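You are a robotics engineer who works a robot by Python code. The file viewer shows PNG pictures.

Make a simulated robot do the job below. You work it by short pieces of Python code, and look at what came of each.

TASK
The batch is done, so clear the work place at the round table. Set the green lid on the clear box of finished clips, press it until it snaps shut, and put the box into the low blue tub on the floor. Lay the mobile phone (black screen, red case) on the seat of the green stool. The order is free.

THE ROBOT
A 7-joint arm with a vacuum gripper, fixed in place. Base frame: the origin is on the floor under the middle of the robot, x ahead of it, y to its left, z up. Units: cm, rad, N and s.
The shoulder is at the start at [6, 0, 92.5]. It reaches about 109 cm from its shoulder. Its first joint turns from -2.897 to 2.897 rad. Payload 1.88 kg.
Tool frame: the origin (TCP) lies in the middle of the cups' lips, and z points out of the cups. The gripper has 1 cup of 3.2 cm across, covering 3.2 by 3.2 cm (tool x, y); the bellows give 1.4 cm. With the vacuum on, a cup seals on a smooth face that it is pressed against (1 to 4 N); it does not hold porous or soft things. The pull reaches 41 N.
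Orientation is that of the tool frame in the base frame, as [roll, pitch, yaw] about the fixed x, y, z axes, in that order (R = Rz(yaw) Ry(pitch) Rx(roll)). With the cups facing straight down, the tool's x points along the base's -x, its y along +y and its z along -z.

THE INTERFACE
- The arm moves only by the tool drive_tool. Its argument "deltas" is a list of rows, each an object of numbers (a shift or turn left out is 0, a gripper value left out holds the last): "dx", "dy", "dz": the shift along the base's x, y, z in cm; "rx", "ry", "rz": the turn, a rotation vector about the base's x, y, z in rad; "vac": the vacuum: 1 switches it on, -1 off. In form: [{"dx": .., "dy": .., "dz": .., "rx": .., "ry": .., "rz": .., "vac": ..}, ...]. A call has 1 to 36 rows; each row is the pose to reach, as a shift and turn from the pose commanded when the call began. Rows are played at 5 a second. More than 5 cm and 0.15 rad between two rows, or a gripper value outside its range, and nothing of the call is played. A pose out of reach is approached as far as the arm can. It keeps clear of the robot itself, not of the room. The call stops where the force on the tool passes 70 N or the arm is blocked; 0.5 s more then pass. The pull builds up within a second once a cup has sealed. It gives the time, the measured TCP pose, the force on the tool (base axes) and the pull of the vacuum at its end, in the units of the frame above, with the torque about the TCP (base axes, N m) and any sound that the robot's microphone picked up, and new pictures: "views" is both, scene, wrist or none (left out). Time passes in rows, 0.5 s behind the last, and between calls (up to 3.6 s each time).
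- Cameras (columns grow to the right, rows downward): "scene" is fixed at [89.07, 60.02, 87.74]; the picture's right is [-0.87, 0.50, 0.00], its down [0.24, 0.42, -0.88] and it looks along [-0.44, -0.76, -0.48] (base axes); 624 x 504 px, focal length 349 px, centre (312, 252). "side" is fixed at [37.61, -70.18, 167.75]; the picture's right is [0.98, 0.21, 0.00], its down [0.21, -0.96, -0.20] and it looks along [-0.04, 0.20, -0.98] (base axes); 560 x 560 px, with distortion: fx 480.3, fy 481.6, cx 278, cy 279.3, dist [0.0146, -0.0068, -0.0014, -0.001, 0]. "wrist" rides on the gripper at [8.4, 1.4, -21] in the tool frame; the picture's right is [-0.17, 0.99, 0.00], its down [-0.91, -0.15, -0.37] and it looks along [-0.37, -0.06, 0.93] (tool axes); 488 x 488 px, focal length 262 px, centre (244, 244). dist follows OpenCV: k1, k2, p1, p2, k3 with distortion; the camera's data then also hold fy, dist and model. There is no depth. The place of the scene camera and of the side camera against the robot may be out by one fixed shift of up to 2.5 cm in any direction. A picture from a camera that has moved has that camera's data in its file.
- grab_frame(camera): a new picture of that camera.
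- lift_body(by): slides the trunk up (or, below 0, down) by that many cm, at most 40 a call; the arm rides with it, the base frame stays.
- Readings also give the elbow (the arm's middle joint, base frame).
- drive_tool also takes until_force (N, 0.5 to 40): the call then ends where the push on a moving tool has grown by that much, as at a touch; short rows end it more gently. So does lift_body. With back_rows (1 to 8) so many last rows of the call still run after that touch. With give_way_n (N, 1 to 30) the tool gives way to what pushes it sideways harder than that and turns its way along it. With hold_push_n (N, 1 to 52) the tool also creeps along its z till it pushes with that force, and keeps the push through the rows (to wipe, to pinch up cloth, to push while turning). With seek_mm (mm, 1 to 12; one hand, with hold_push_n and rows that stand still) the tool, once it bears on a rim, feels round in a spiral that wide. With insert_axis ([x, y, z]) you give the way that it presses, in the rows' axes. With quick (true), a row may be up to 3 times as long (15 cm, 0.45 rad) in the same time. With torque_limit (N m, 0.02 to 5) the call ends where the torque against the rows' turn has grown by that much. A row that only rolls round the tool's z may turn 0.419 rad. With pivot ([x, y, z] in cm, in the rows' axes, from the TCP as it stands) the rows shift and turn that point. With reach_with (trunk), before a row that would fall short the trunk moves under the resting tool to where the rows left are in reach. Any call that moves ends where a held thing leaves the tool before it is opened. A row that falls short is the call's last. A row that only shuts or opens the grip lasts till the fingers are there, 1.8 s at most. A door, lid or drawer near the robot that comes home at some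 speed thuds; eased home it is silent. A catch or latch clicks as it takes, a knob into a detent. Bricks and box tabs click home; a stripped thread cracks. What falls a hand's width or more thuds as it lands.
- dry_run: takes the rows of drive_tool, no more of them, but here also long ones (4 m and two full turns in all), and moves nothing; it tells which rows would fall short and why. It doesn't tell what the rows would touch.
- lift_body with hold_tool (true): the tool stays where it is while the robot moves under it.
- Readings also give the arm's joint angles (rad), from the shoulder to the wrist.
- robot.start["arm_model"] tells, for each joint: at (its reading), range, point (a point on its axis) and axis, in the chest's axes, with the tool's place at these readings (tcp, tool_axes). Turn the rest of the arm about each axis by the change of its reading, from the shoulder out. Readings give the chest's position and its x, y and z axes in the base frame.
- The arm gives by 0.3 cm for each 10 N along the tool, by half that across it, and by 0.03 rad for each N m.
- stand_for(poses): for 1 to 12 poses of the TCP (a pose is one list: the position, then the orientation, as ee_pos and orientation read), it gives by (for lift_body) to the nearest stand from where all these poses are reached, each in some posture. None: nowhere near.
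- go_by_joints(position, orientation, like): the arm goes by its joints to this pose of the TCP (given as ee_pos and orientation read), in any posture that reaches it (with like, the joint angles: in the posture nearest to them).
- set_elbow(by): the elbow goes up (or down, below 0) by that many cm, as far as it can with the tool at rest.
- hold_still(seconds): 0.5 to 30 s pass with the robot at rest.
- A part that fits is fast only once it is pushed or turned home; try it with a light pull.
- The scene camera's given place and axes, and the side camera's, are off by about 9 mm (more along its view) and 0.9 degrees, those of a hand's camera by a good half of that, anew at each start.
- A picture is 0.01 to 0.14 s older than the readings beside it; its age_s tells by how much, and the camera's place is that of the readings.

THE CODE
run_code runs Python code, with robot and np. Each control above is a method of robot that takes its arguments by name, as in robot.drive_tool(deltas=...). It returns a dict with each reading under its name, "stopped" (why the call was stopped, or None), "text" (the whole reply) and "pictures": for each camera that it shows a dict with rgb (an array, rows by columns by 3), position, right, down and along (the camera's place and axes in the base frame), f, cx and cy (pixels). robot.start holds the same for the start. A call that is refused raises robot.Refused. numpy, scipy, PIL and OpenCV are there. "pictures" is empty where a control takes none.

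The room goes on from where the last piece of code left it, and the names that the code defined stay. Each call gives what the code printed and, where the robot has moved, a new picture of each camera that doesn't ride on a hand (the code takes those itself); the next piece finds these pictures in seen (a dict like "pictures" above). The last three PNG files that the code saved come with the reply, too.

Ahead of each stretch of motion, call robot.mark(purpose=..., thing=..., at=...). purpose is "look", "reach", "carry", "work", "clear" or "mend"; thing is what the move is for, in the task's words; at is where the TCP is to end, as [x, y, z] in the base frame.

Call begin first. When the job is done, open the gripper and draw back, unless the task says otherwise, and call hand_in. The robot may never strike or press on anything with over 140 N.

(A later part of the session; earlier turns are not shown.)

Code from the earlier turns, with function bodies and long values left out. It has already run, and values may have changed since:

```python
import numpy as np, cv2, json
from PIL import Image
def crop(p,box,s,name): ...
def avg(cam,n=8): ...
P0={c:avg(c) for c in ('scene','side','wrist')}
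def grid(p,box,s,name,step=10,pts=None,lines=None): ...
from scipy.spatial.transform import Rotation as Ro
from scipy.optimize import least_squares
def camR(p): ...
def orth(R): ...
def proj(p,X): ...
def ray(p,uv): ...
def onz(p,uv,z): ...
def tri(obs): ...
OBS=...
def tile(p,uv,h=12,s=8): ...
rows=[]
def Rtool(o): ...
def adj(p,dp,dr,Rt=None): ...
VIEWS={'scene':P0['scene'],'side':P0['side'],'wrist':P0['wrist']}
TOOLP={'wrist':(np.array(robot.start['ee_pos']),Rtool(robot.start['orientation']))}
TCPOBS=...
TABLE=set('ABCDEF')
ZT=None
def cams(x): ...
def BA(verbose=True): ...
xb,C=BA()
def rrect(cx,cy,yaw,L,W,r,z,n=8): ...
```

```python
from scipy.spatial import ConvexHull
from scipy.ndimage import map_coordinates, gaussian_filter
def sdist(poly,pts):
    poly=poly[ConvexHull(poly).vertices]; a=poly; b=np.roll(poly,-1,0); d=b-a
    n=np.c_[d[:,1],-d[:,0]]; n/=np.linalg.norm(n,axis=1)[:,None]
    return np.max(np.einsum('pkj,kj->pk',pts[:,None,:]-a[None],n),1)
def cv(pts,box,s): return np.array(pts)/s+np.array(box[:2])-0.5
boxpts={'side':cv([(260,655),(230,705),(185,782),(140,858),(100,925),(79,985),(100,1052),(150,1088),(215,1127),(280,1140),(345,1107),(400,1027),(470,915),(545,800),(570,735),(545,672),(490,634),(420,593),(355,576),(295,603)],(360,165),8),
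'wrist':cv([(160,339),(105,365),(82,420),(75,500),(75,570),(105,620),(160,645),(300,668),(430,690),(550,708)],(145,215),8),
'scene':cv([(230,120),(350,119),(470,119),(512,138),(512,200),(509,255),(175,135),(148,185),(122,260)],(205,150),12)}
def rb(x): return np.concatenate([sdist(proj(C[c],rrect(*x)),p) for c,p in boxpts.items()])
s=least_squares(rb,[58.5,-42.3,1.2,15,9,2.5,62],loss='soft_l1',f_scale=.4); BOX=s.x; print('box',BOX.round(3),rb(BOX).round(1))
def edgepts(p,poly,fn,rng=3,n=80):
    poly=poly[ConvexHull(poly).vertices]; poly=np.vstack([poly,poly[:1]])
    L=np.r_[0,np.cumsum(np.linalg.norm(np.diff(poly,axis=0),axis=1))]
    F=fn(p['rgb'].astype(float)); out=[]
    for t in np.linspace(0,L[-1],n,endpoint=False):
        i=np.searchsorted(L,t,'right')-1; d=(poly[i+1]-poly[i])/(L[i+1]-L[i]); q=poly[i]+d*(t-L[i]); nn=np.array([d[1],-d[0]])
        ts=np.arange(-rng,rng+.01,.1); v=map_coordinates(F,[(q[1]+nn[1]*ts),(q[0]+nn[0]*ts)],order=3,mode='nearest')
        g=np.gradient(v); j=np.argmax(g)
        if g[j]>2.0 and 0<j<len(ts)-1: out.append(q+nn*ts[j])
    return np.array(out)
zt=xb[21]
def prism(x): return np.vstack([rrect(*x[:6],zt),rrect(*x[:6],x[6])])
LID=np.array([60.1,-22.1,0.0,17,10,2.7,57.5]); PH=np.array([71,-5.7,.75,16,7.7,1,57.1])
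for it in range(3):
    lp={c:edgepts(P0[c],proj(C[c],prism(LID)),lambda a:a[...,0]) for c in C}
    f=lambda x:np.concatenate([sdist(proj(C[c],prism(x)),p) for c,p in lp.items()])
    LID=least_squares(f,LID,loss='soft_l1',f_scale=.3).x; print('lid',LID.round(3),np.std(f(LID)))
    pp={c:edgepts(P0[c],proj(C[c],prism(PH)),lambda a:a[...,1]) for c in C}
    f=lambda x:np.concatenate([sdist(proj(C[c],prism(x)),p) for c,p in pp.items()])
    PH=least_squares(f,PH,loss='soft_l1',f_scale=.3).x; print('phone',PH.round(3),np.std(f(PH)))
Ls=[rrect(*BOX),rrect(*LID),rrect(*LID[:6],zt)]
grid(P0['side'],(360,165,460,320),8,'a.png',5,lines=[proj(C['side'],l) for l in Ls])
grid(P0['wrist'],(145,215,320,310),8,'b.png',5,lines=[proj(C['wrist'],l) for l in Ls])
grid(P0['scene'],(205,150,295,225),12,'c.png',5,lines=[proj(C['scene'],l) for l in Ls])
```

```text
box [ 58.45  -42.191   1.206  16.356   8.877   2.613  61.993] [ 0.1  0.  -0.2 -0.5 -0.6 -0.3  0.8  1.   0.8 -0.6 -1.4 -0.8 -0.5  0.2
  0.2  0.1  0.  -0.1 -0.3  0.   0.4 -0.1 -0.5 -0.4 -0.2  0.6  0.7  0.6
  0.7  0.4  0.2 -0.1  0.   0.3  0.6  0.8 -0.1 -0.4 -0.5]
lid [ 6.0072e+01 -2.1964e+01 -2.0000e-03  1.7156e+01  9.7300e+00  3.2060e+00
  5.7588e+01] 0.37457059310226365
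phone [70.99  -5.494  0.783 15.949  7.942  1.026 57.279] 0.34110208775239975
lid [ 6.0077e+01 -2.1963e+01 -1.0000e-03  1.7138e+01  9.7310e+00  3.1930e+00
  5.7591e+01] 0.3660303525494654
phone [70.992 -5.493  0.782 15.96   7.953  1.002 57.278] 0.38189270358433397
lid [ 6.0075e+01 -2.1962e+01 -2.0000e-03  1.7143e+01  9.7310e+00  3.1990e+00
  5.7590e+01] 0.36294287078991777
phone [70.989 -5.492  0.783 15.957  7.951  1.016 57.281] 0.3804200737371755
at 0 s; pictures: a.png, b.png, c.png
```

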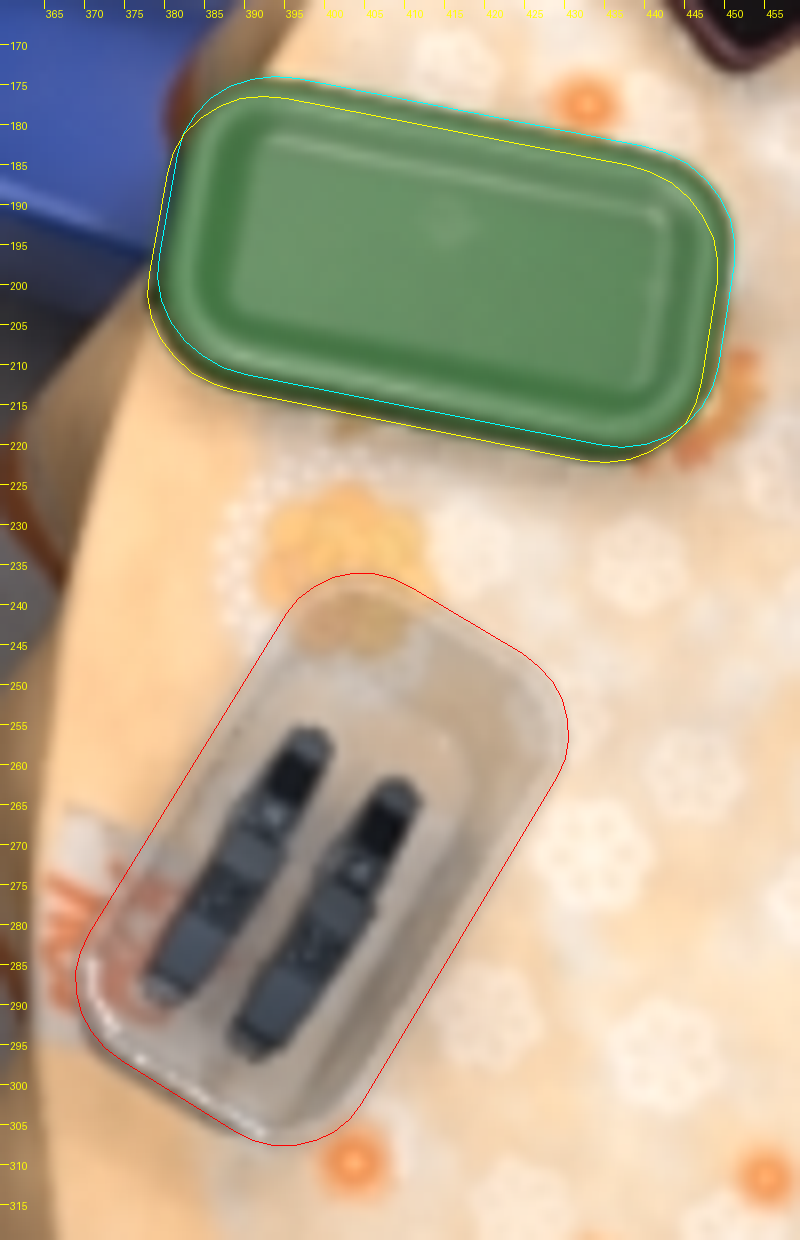

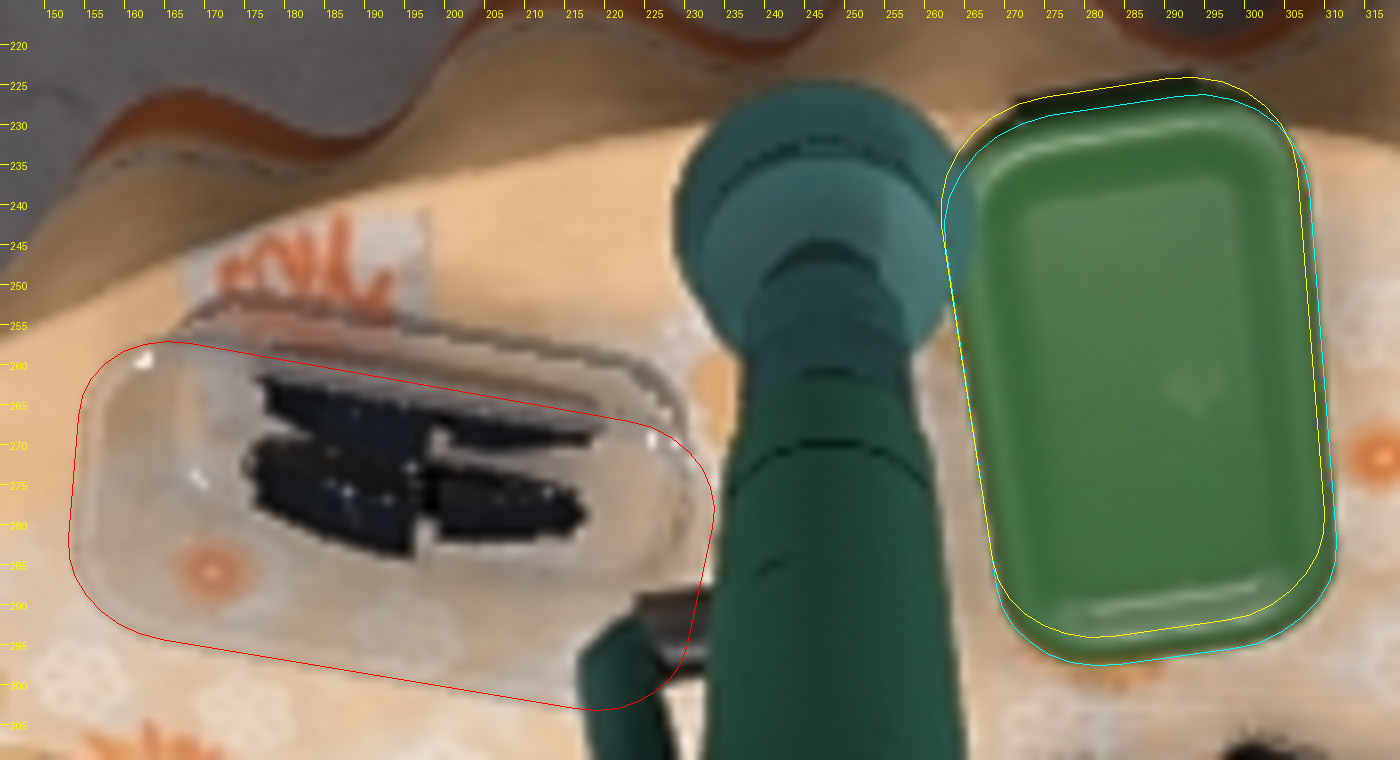

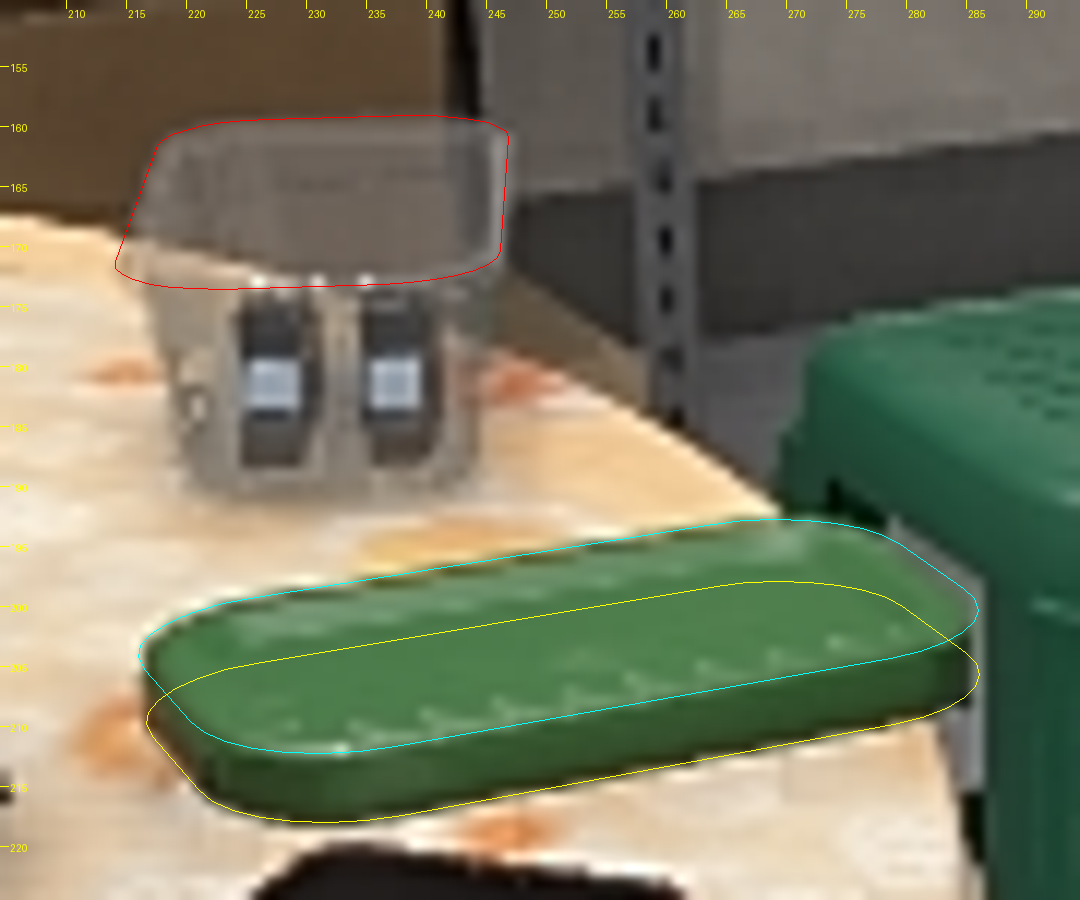

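```python
grid(P0['scene'],(220,290,400,490),5,'a.png',10)
grid(P0['wrist'],(230,80,430,280),5,'b.png',10)
grid(P0['side'],(270,0,450,230),5,'c.png',10)
```

```text
at 0 s; pictures: a.png, b.png, c.png
```

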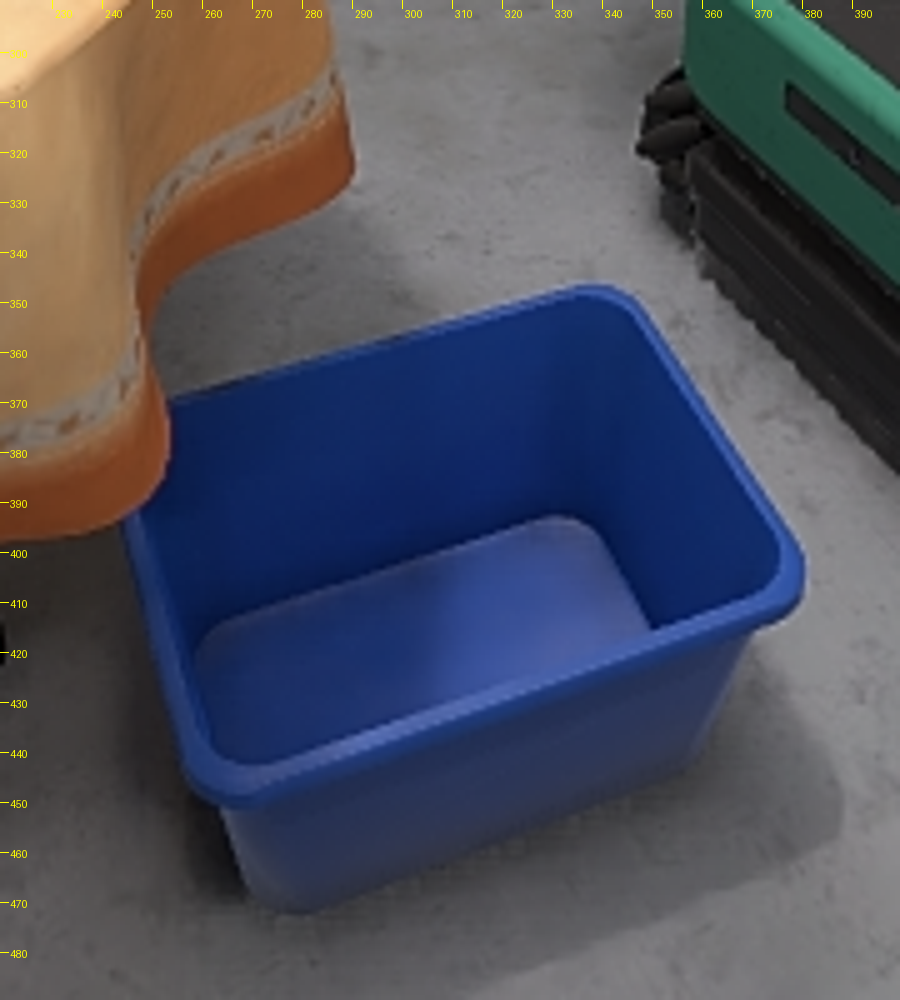

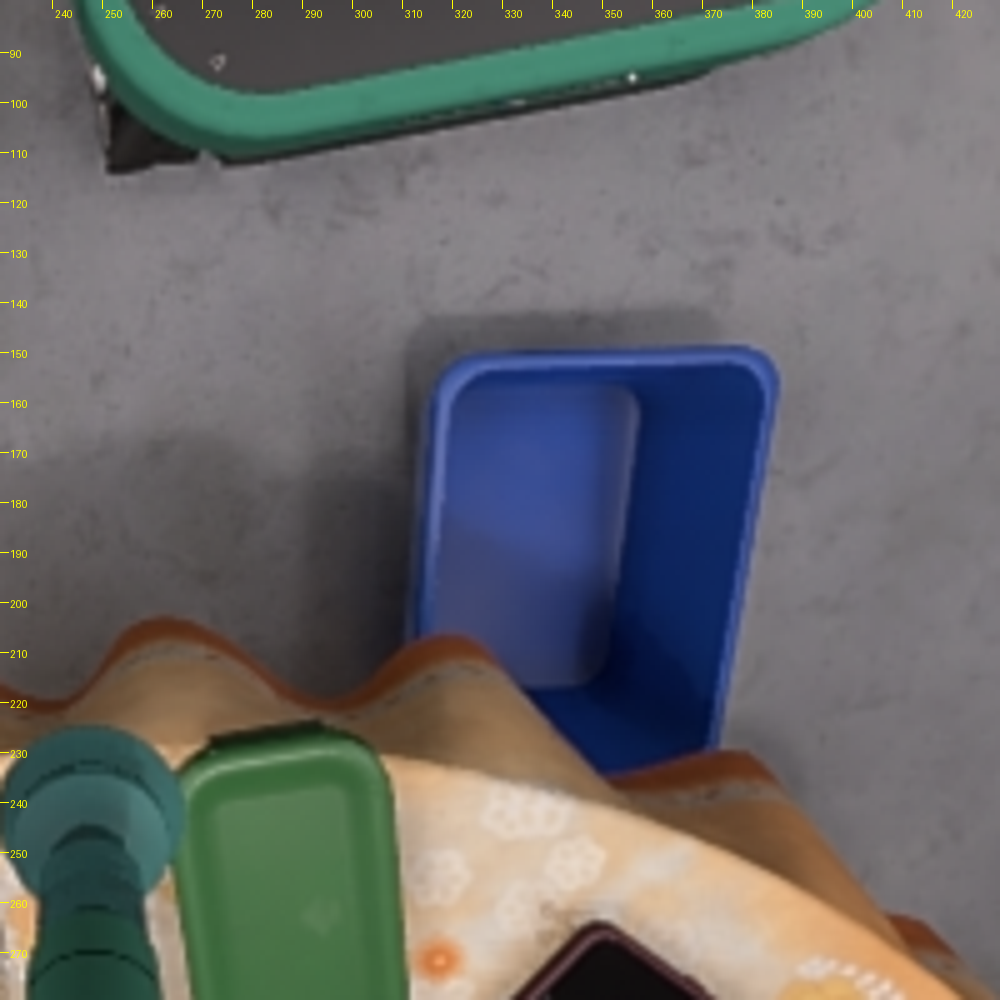

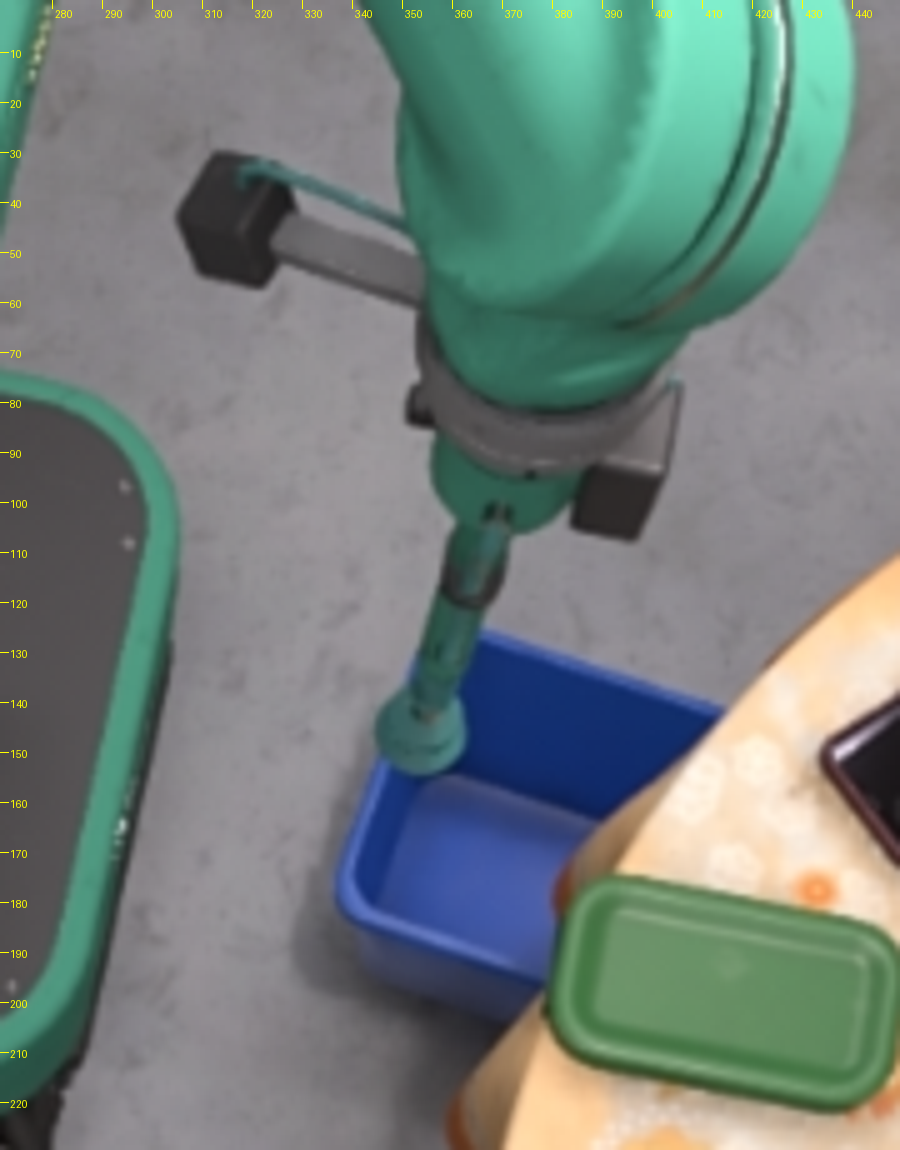

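```python
tp={'scene':cv([(200,390),(400,336),(580,285),(635,298),(700,395),(790,525),(804,565),(700,630),(500,700),(300,775),(215,785),(180,740),(135,560)],(220,290),5),
'wrist':cv([(480,353),(600,350),(740,346),(778,380),(750,560),(722,730),(420,600),(432,410)],(230,80),5),
'side':cv([(490,628),(700,700),(375,765),(338,870),(370,915),(530,972)],(270,0),5)}
f=lambda x:np.concatenate([sdist(proj(C[c],rrect(*x)),p) for c,p in tp.items()])
TUB=least_squares(f,[50,10,0,33,23,3,18],loss='soft_l1').x; print('tub',TUB.round(2),f(TUB).round(1))
tb={'scene':cv([(230,617),(400,563),(550,516),(600,540),(645,620),(200,660)],(220,290),5),'wrist':cv([(638,410),(622,560),(607,660),(560,688),(610,385)],(230,80),5),'side':cv([(460,775),(590,820),(405,810),(380,880)],(270,0),5)}
f=lambda x:np.concatenate([sdist(proj(C[c],rrect(*TUB[:3],*x)),p) for c,p in tb.items()])
TB=least_squares(f,[28,18,3,.5],loss='soft_l1').x; print('tub floor',TB.round(2),f(TB).round(1))
ed=[onz(C['side'],u,zt) for u in [(555,70),(500,84),(450,111),(415,141),(372,222),(364,290),(374,355),(404,421),(448,478),(500,517),(555,543)]]+[onz(C['wrist'],u,zt) for u in [(60,380),(468,375),(350,238),(180,241)]]
ed=np.array(ed); s=least_squares(lambda x:np.hypot(ed[:,0]-x[0],ed[:,1]-x[1])-x[2],[105,-35,55]); TAB=s.x; print('table',TAB,s.fun.round(1))
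print('cloth tips',tri([(C['wrist'],np.array((321,206))),(C['side'],np.array((380,178)))]),tri([(C['wrist'],np.array((321,206))),(C['scene'],np.array((297,275)))]),tri([(C['wrist'],np.array((378,229))),(C['scene'],np.array((290,325)))]))
print('stool corner',tri([(C['wrist'],np.array((69,129))),(C['side'],np.array((232,369))),(C['scene'],np.array((293,199.5)))]))
print('stool corner2',tri([(C['wrist'],np.array((19,6))),(C['side'],np.array((141,350))),(C['scene'],np.array((341,191)))]))
for z in (40,42,44,46): print(z,onz(C['side'],(171,408),z),onz(C['scene'],(304.5,180),z))
print('base front',onz(C['side'],(298,150),26),onz(C['wrist'],(330,99),24))
```

```text
tub [58.3   5.58 -0.14 31.04 22.83  3.02 16.26] [-0.1 -0.3  0.  -0.3 -0.8 -0.2 -0.6 -0.4 -0.6  0.2  0.2  0.1 -0.3  0.8
  0.6  0.6  0.3  0.3  0.4  0.8  1.2  0.5 -0.2 -0.1 -0.1 -0.9 -0.4]
tub floor [24.99 17.56  3.69  0.85] [ 0.5 -0.   0.6 -0.2 -0.4 -0.3  0.  -0.   0.2 -0.  -0.3 -0.2 -0.8  0.5
  0.6]
table [109.07745738 -34.87119935  58.40139063] [-0.1 -0.4 -0.4 -0.1 -0.1 -0.1  0.1  0.1  0.4 -0.  -0.3 -0.2  0.5  0.5
  0.1]
cloth tips (array([53.76796784, -9.22268121, 37.54733508]), [array([-1., -1.]), array([ 1.2, -0.7])]) (array([53.37805752, -9.72290947, 40.32701721]), [array([-0.2,  0.4]), array([0.5, 0.1])]) (array([63.095564  ,  6.05387118, 39.21481848]), [array([-0.3,  0.6]), array([0.8, 0.1])])
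stool corner (array([ 23.71054158, -71.26034616,  36.47608451]), [array([-1. ,  0.5]), array([ 0.5, -0.2]), array([0.6, 0.3])])
stool corner2 (array([ -1.53415155, -71.54737934,  36.52866071]), [array([-0.5, -0.2]), array([0.7, 0.4]), array([ 0.4, -0. ])])
40 [ 10.73133571 -84.2039527   40.        ] [ 11.02601671 -84.82417256  40.        ]
42 [ 11.1310419 -83.9938763  42.       ] [ 14.2075662  -78.89319901  42.        ]
44 [ 11.53074808 -83.78379989  44.        ] [ 17.38911569 -72.96222545  44.        ]
46 [ 11.93045427 -83.57372349  46.        ] [ 20.57066518 -67.0312519   46.        ]
base front [27.75795687 -0.13537701 26.        ] [27.07262142 -1.25437135 24.        ]
at 0 s; pictures: none, as the robot has not moved
```

```python
pi=np.pi
for y in (-76,-78,-80,-82,-84):
    r=robot.stand_for(poses=[[10.9,y,41.2,pi,0,pi-0.8],[10.9,y,47,pi,0,pi-0.8]]); print(y,r['text'])
for ps in ([[55.2,8.5,7,pi,0,pi-.14]],[[55.2,8.5,7,pi,0,pi-.14],[52,8.5,70,pi,0,pi-.14],[58.4,-42.2,62,pi,0,pi+1.2],[71,-5.5,57,pi,0,pi]]):
    print(robot.stand_for(poses=ps)['text'])
AM=robot.start['arm_model']
def fk(q):
    R=np.eye(3); t=np.zeros(3); pts=[]
    for i in range(7):
        p=np.array(AM['point'][i]); a=np.array(AM['axis'][i]); a/=np.linalg.norm(a)
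        pts.append(R@p+t); Ri=Ro.from_rotvec(a*(q[i]-AM['at'][i])).as_matrix()
        t=R@(p-Ri@p)+t; R=R@Ri
    return R@np.array(AM['tcp'])+t,R@np.array(AM['tool_axes']).T,np.array(pts)
pp_=np.array(AM['point']); print(np.linalg.norm(np.diff(pp_,axis=0),axis=1),np.linalg.norm(pp_[5]-pp_[3]))
```

```text
-76 by: None
-78 by: None
-80 by: None
-82 by: None
-84 by: None
by: -20.0
by: -10.0
[17.3        19.83110184 20.2097427  12.85694754 26.01485153  7.00000714] 38.45257598653178
at 0 s; pictures: scene, side
```

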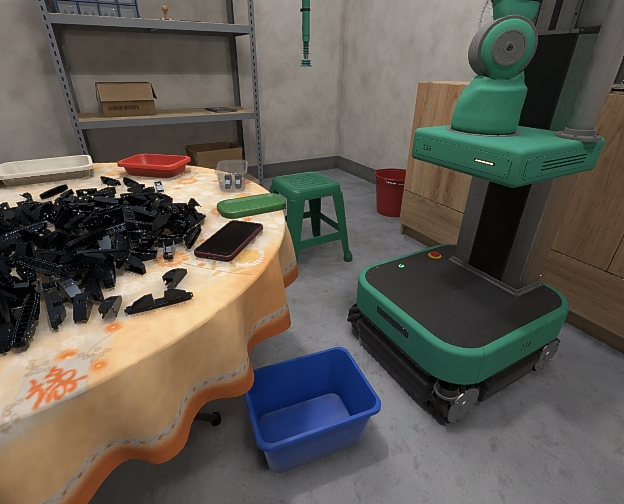

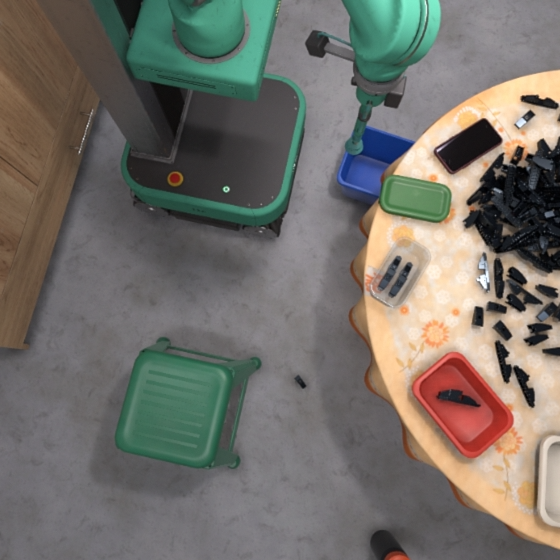

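```python
for y in (-66,-70,-72,-73,-74,-75,-76):
    r=robot.stand_for(poses=[[10,y,41.2,pi,0,pi-1.5]]); print(y,r['text'])
p0=np.array(robot.start['ee_pos'])
for y in (-74,-76,-77,-78,-80):
    d=np.array([10,y,62])-p0
    r=robot.dry_run(deltas=[dict(dx=-10,dy=-25,dz=-10,rz=-.7),dict(dx=d[0],dy=d[1],dz=d[2],rz=-1.2)]); print(y,r['text'])
print(r.keys())
```

```text
-66 by: -20.0
-70 by: -20.0
-72 by: -20.0
-73 by: -20.0
-74 by: -20.0
-75 by: None
-76 by: None
-74 every row is in reach
-76 every row is in reach
-77 every row is in reach
-78 every row is in reach
-80 would fall short: row 2 (row 2: the arm is stretched; short by 2.1 cm and 0.035 rad; no clear posture reaches the last pose from here; it does with the tool turned by [-0.244, -0.087, 0.0] rad about the base axes; with reach_with the robot looks for a place from which the rows are in reach)
dict_keys(['stopped', 'text', 'would fall short', 'pictures'])
at 0 s; pictures: scene, side
```

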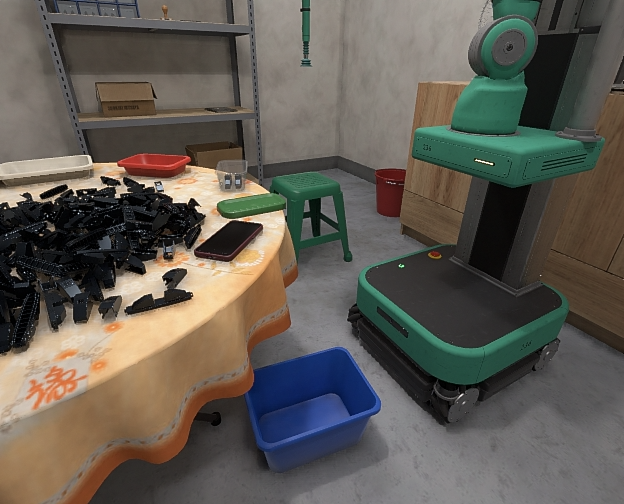

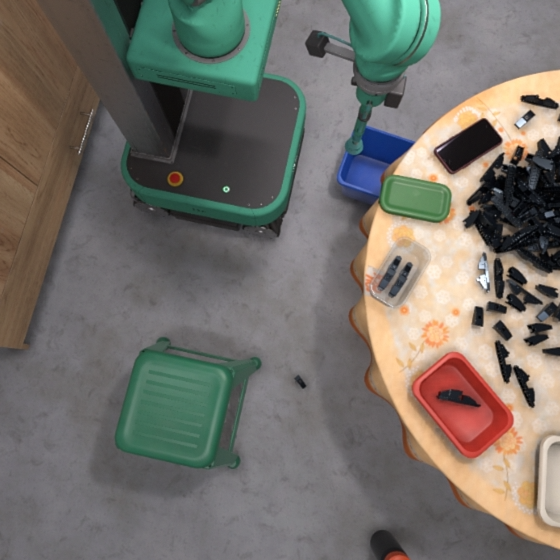

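```python
from scipy.interpolate import CubicSpline
CMD=dict(p=np.array(robot.start['ee_pos']),psi=0.0)
LAST=robot.start
def bez(P,n=200):
    P=np.array(P,float); t=np.linspace(0,1,n)[:,None,None]; Q=np.repeat(P[None],n,0)
    while Q.shape[1]>1: Q=Q[:,:-1]*(1-t)+Q[:,1:]*t
    return Q[:,0]
def rows_for(path,vmax=4.2,wmax=.125,ramp=3):
    # path: dense array of x,y,z,psi
    path=np.array(path); d=np.diff(path,axis=0)
    s=np.r_[0,np.cumsum(np.maximum(np.linalg.norm(d[:,:3],axis=1)/vmax,np.abs(d[:,3])/wmax)+1e-9)]
    n=1
    while True:
        v=np.minimum(1,np.minimum(np.arange(n)+.6,n-np.arange(n)-.4)/ramp)
        if v.sum()>=s[-1]: break
        n+=1
    u=np.cumsum(v)/v.sum()*s[-1]
    Q=np.array([np.interp(u,s,path[:,i]) for i in range(4)]).T-path[0]
    return [dict(dx=float(a),dy=float(b),dz=float(c),rz=float(e)) for a,b,c,e in Q]
def here():
    o=LAST['orientation']; return np.r_[LAST['ee_pos'],(o[2]-pi+pi)%(2*pi)-pi]
def drive(rows,**kw):
    global LAST
    LAST=robot.drive_tool(deltas=rows,**kw); print(LAST['text']); return LAST
h=here(); goal=[60.12,-21.96,61.5,-0.6]
rows=rows_for(bez([h,[56,-23.3,78,-.45],[60.12,-21.96,68,-.6],goal])); print(len(rows),robot.dry_run(deltas=rows)['text'])
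robot.mark(purpose='reach',thing='green lid',at=[60.12,-21.96,57.2])
r=drive(rows)
W1=avg('wrist'); S1=avg('scene'); D1=avg('side'); R1=r
Image.fromarray(W1['rgb']).resize((976,976),Image.BICUBIC).save('a.png')
```

```text
12 every row is in reach
t: 3.6
ee_pos: [59.98, -22.08, 61.58]
orientation: [3.141, 0.0, 2.543]
contact_force: [0.1, 0.1, -1.1]
torque: [-0.01, -0.01, 0.01]
pull: 0.1
joint angles: [0.389, 0.478, 0.576, 1.295, -0.241, 0.922, -0.037]
elbow: [32.2, -10.66, 116.23]
joints allow a turn about the tool's z of: [2.967, -2.967]
trunk travel left (down, up): [-36.8, 22.2]
chest position: [0.1, -0.09, 92.46]
chest axes: [[1.0, 0.0, -0.0007], [0.0, 1.0, 0.0001], [0.0007, -0.0001, 1.0]]
at 4 s; pictures: scene, side, a.png
```

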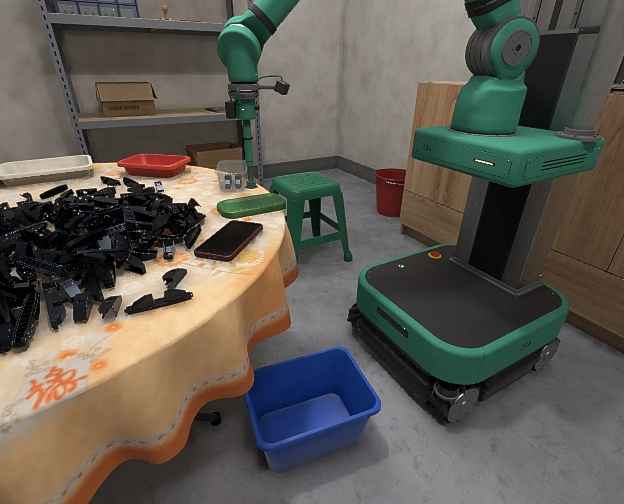

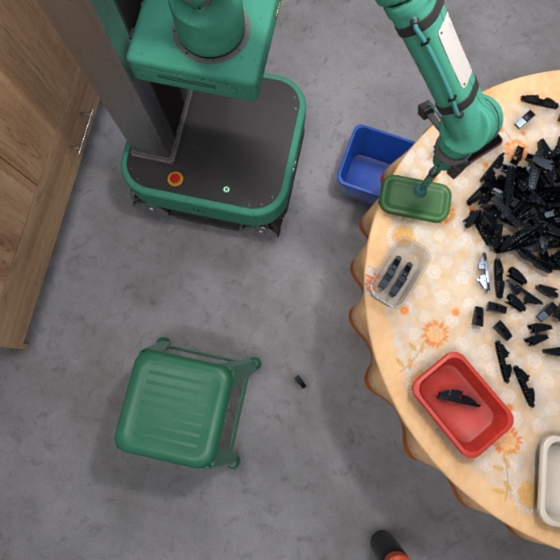

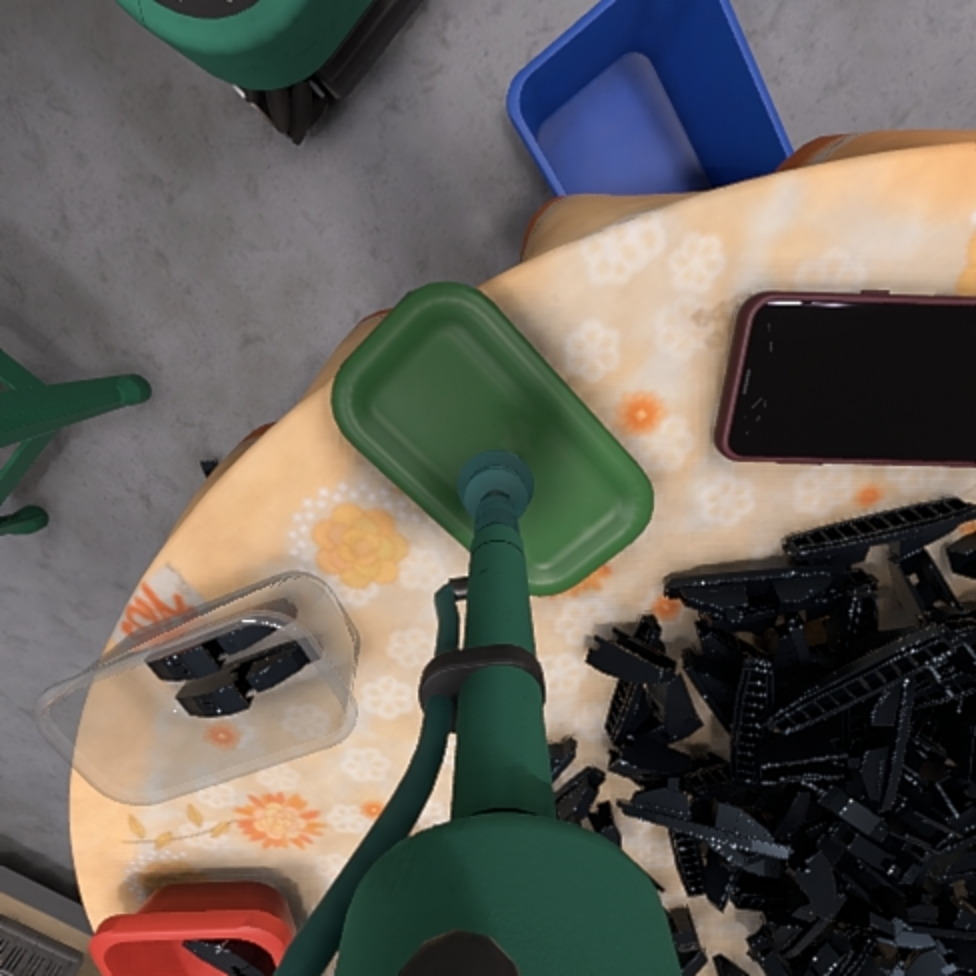

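```python
def dotc(p,uv,h=6):
    uv=np.array(uv,float)
    for _ in range(4):
        u,v=np.round(uv).astype(int); a=p['rgb'][v-h:v+h+1,u-h:u+h+1].astype(float)
        w=(a[...,0]-a[...,1]); w=np.clip(w-(np.percentile(w,30)+w.max())/2,0,None)
        yy,xx=np.mgrid[v-h:v+h+1,u-h:u+h+1]; uv=np.array([(w*xx).sum(),(w*yy).sum()])/w.sum()
    return tuple(uv.round(2))
VIEWS['w1']=W1; TOOLP['w1']=(np.array(R1['ee_pos']),Rtool(R1['orientation']))
for k,uv,h in [('A',(320.3,206),13),('B',(110.5,367.7),8),('E',(434,247),8)]:
    OBS[k]['w1']=dotc(W1,uv,h); print(k,OBS[k]['w1'])
OBS['D']['w1']=(139.6,409.8)
for k in 'ABCEF':
    for c in ('wrist','side'):
        n=dotc(P0[c],OBS[k][c],5); print(k,c,OBS[k][c],n); OBS[k][c]=n
grid(W1,(10,230,220,440),6,'a.png',10,lines=[proj(cams(xb)['w1'],rrect(*BOX))])
grid(W1,(155,130,340,310),6,'b.png',10,lines=[proj(cams(xb)['w1'],l) for l in Ls[1:]])
t=[tile(S1,proj(C['scene'],R1['ee_pos'])[0],12,16),tile(D1,proj(C['side'],R1['ee_pos'])[0],12,16),tile(W1,(247.7,242.3),24,8)]
t[2]=np.pad(t[2],((0,8),(0,0),(0,0)))
Image.fromarray(np.hstack(t)).save('c.png'); print(proj(C['scene'],R1['ee_pos']),proj(C['side'],R1['ee_pos']))
```

```text
A (np.float64(320.31), np.float64(206.56))
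B (np.float64(110.54), np.float64(367.54))
E (np.float64(433.94), np.float64(247.47))
A wrist (317, 271.5) (np.float64(317.37), np.float64(271.63))
A side (433, 177.5) (np.float64(432.78), np.float64(177.79))
B wrist (171, 286) (np.float64(171.12), np.float64(286.11))
B side (403.7, 309.6) (np.float64(403.79), np.float64(309.87))
C wrist (191.8, 324.8) (np.float64(191.81), np.float64(325.2))
C side (455.3, 311.5) (np.float64(455.42), np.float64(311.78))
E wrist (345.7, 311.8) (np.float64(345.88), np.float64(311.47))
E side (485, 164) (np.float64(485.21), np.float64(164.25))
F wrist (387.7, 314.2) (np.float64(387.87), np.float64(314.46))
F side (500.7, 129) (np.float64(500.46), np.float64(129.39))
[[250.65413062 186.48327313]] [[419.5490801  191.13803345]]
at 4 s; pictures: b.png, t.png, c.png
```

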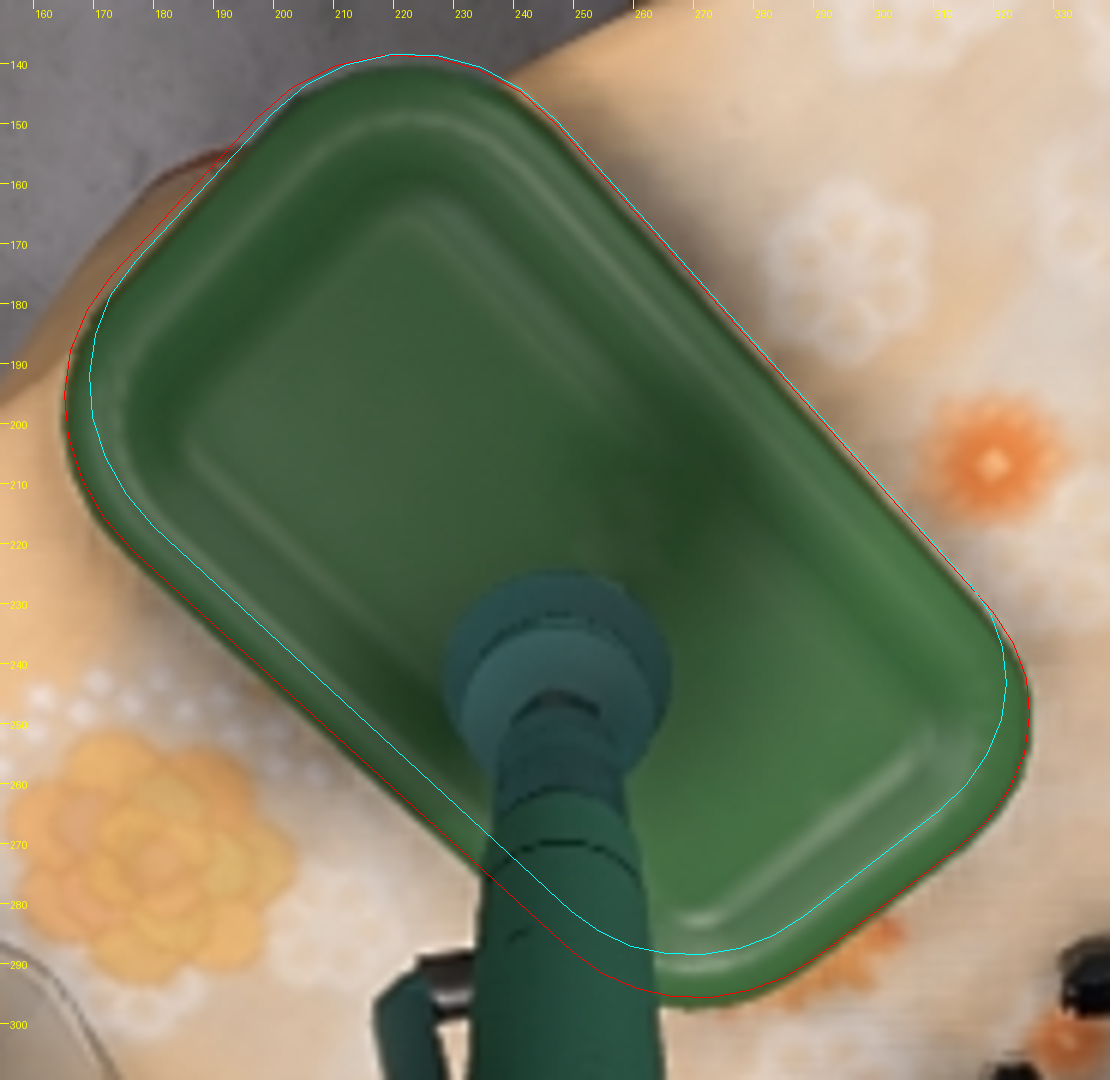

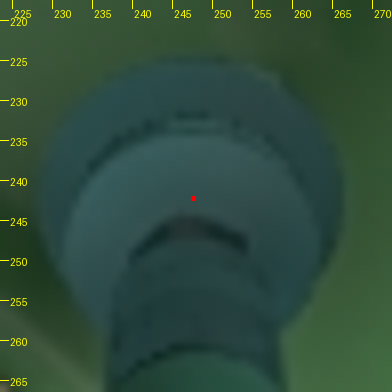

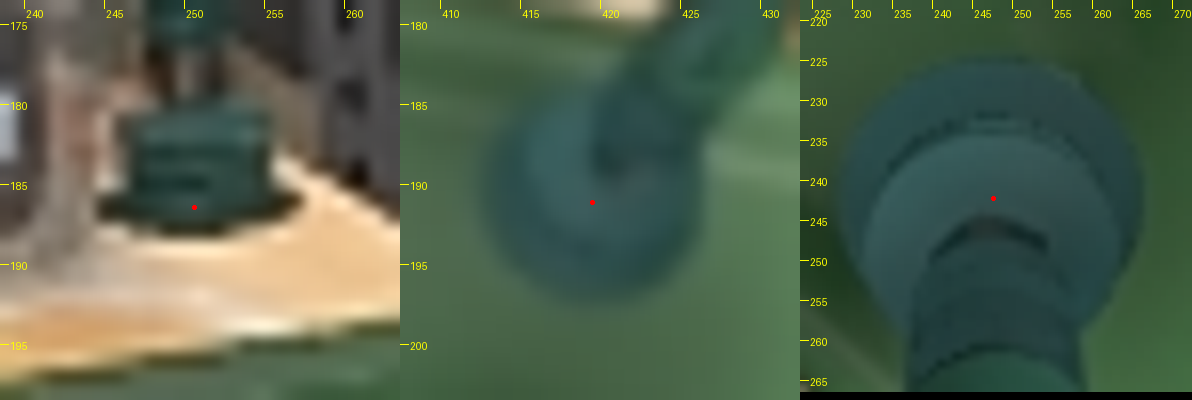

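```python
TCPOBS+=[('scene',np.array(R1['ee_pos']),(250.9,186.3)),('side',np.array(R1['ee_pos']),(419.5,190.6))]
TCPOBS[2]=('wrist',TCPOBS[2][1],(247.5,242.3))
xb,C=BA(); zt=xb[21]
LID[6]=zt+1.3
for it in range(3):
    lp={c:edgepts(VIEWS[c],proj(C[c],prism(LID)),lambda a:a[...,0]-a[...,1]*0.8,rng=3,n=160 if c=='w1' else 60) for c in C}
    lp['w1']=edgepts(W1,proj(C['w1'],prism(LID)),lambda a:2*a[...,0]-a[...,1],rng=4,n=160)
    lp={c:v for c,v in lp.items() if len(v)}
    f=lambda x:np.concatenate([sdist(proj(C[c],prism(x)),p) for c,p in lp.items()])
    LID=least_squares(f,LID,loss='soft_l1',f_scale=.3).x; print('lid',LID.round(3).tolist(),np.std(f(LID)),{c:len(v) for c,v in lp.items()})
grid(W1,(10,270,200,420),7,'a.png',10)
grid(W1,(10,270,200,420),7,'b.png',10,lines=[proj(C['w1'],rrect(*BOX))])
grid(W1,(155,130,340,310),6,'c.png',10,pts=lp['w1'],lines=[proj(C['w1'],l) for l in (rrect(*LID),rrect(*LID[:6],zt))])
```

```text
cost 11.081535105384718
[[-0.949 -0.545  0.756]
 [ 0.273 -0.28   0.244]
 [-0.005  0.012  0.008]
 [-0.511  0.144 -0.055]
 [-0.007 -0.002 -0.005]
 [ 0.033 -0.177  0.123]
 [ 0.005 -0.007  0.002]]
zt 56.14447068078943 0.10766030574760219
A [ 63.98 -15.51  56.15] [0.07 0.06 0.11] [('wrist', [-0.1, 0.1]), ('side', [0.1, -0.1]), ('scene', [0.2, 0.2]), ('w1', [-0.0, 0.0])]
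B [ 62.04 -49.63  56.15] [0.09 0.1  0.11] [('wrist', [-0.2, -0.1]), ('side', [-0.0, 0.0]), ('scene', [-0.5, -0.1]), ('w1', [0.0, -0.3])]
C [ 73.98 -47.59  56.15] [0.11 0.11 0.11] [('wrist', [-0.0, -0.0]), ('side', [-0.0, -0.0]), ('scene', [-0.1, 0.0])]
D [ 69.98 -53.63  56.14] [0.1  0.11 0.11] [('wrist', [0.2, 0.6]), ('side', [-0.2, 0.0]), ('scene', [0.5, 0.1]), ('w1', [-0.0, 0.1])]
E [76.26 -9.32 56.14] [0.1  0.08 0.11] [('wrist', [-0.1, 0.1]), ('side', [0.1, -0.0]), ('scene', [0.0, -0.2]), ('w1', [0.0, -0.1])]
F [78.82  0.83 56.15] [0.13 0.11 0.11] [('wrist', [-0.1, -0.1]), ('side', [-0.0, -0.1]), ('scene', [-0.1, 0.0])]
clip [ 44.   -70.84   1.03] [0.21 0.26 0.45] [('wrist', [0.1, 0.2]), ('side', [-0.2, -0.0])]
led [  8.5  -17.88  26.42] [0.14 0.21 0.29] [('wrist', [0.1, -0.2]), ('side', [0.3, 0.2]), ('scene', [-0.1, -0.0])]
foot [ 27.38 -67.89   1.17] [0.43 0.55 2.02] [('wrist', [-0.0, -0.0]), ('side', [0.0, 0.0])]
foot2 [ -4.78 -67.74   1.95] [0.48 0.53 1.  ] [('wrist', [0.1, 0.1]), ('side', [0.1, 0.3]), ('scene', [0.5, -0.2])]
[(('tcp0', 'scene'), array([-0.3, -0.3])), (('tcp1', 'side'), array([ 0. , -0.1])), (('tcp2', 'wrist'), array([0.2, 0. ])), (('tcp3', 'scene'), array([0.1, 0.3])), (('tcp4', 'side'), array([-0.2,  0.3]))]
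lid [60.2, -22.098, -0.003, 16.909, 9.653, 2.959, 57.666] 0.2786173074829777 {'scene': 52, 'side': 54, 'wrist': 51, 'w1': 149}
lid [60.2, -22.097, -0.003, 16.907, 9.651, 2.962, 57.669] 0.2879744202069605 {'scene': 52, 'side': 54, 'wrist': 50, 'w1': 149}
lid [60.2, -22.097, -0.003, 16.906, 9.651, 2.961, 57.67] 0.28763289460097813 {'scene': 52, 'side': 54, 'wrist': 50, 'w1': 149}
at 4 s; pictures: a.png, b.png, c.png
```

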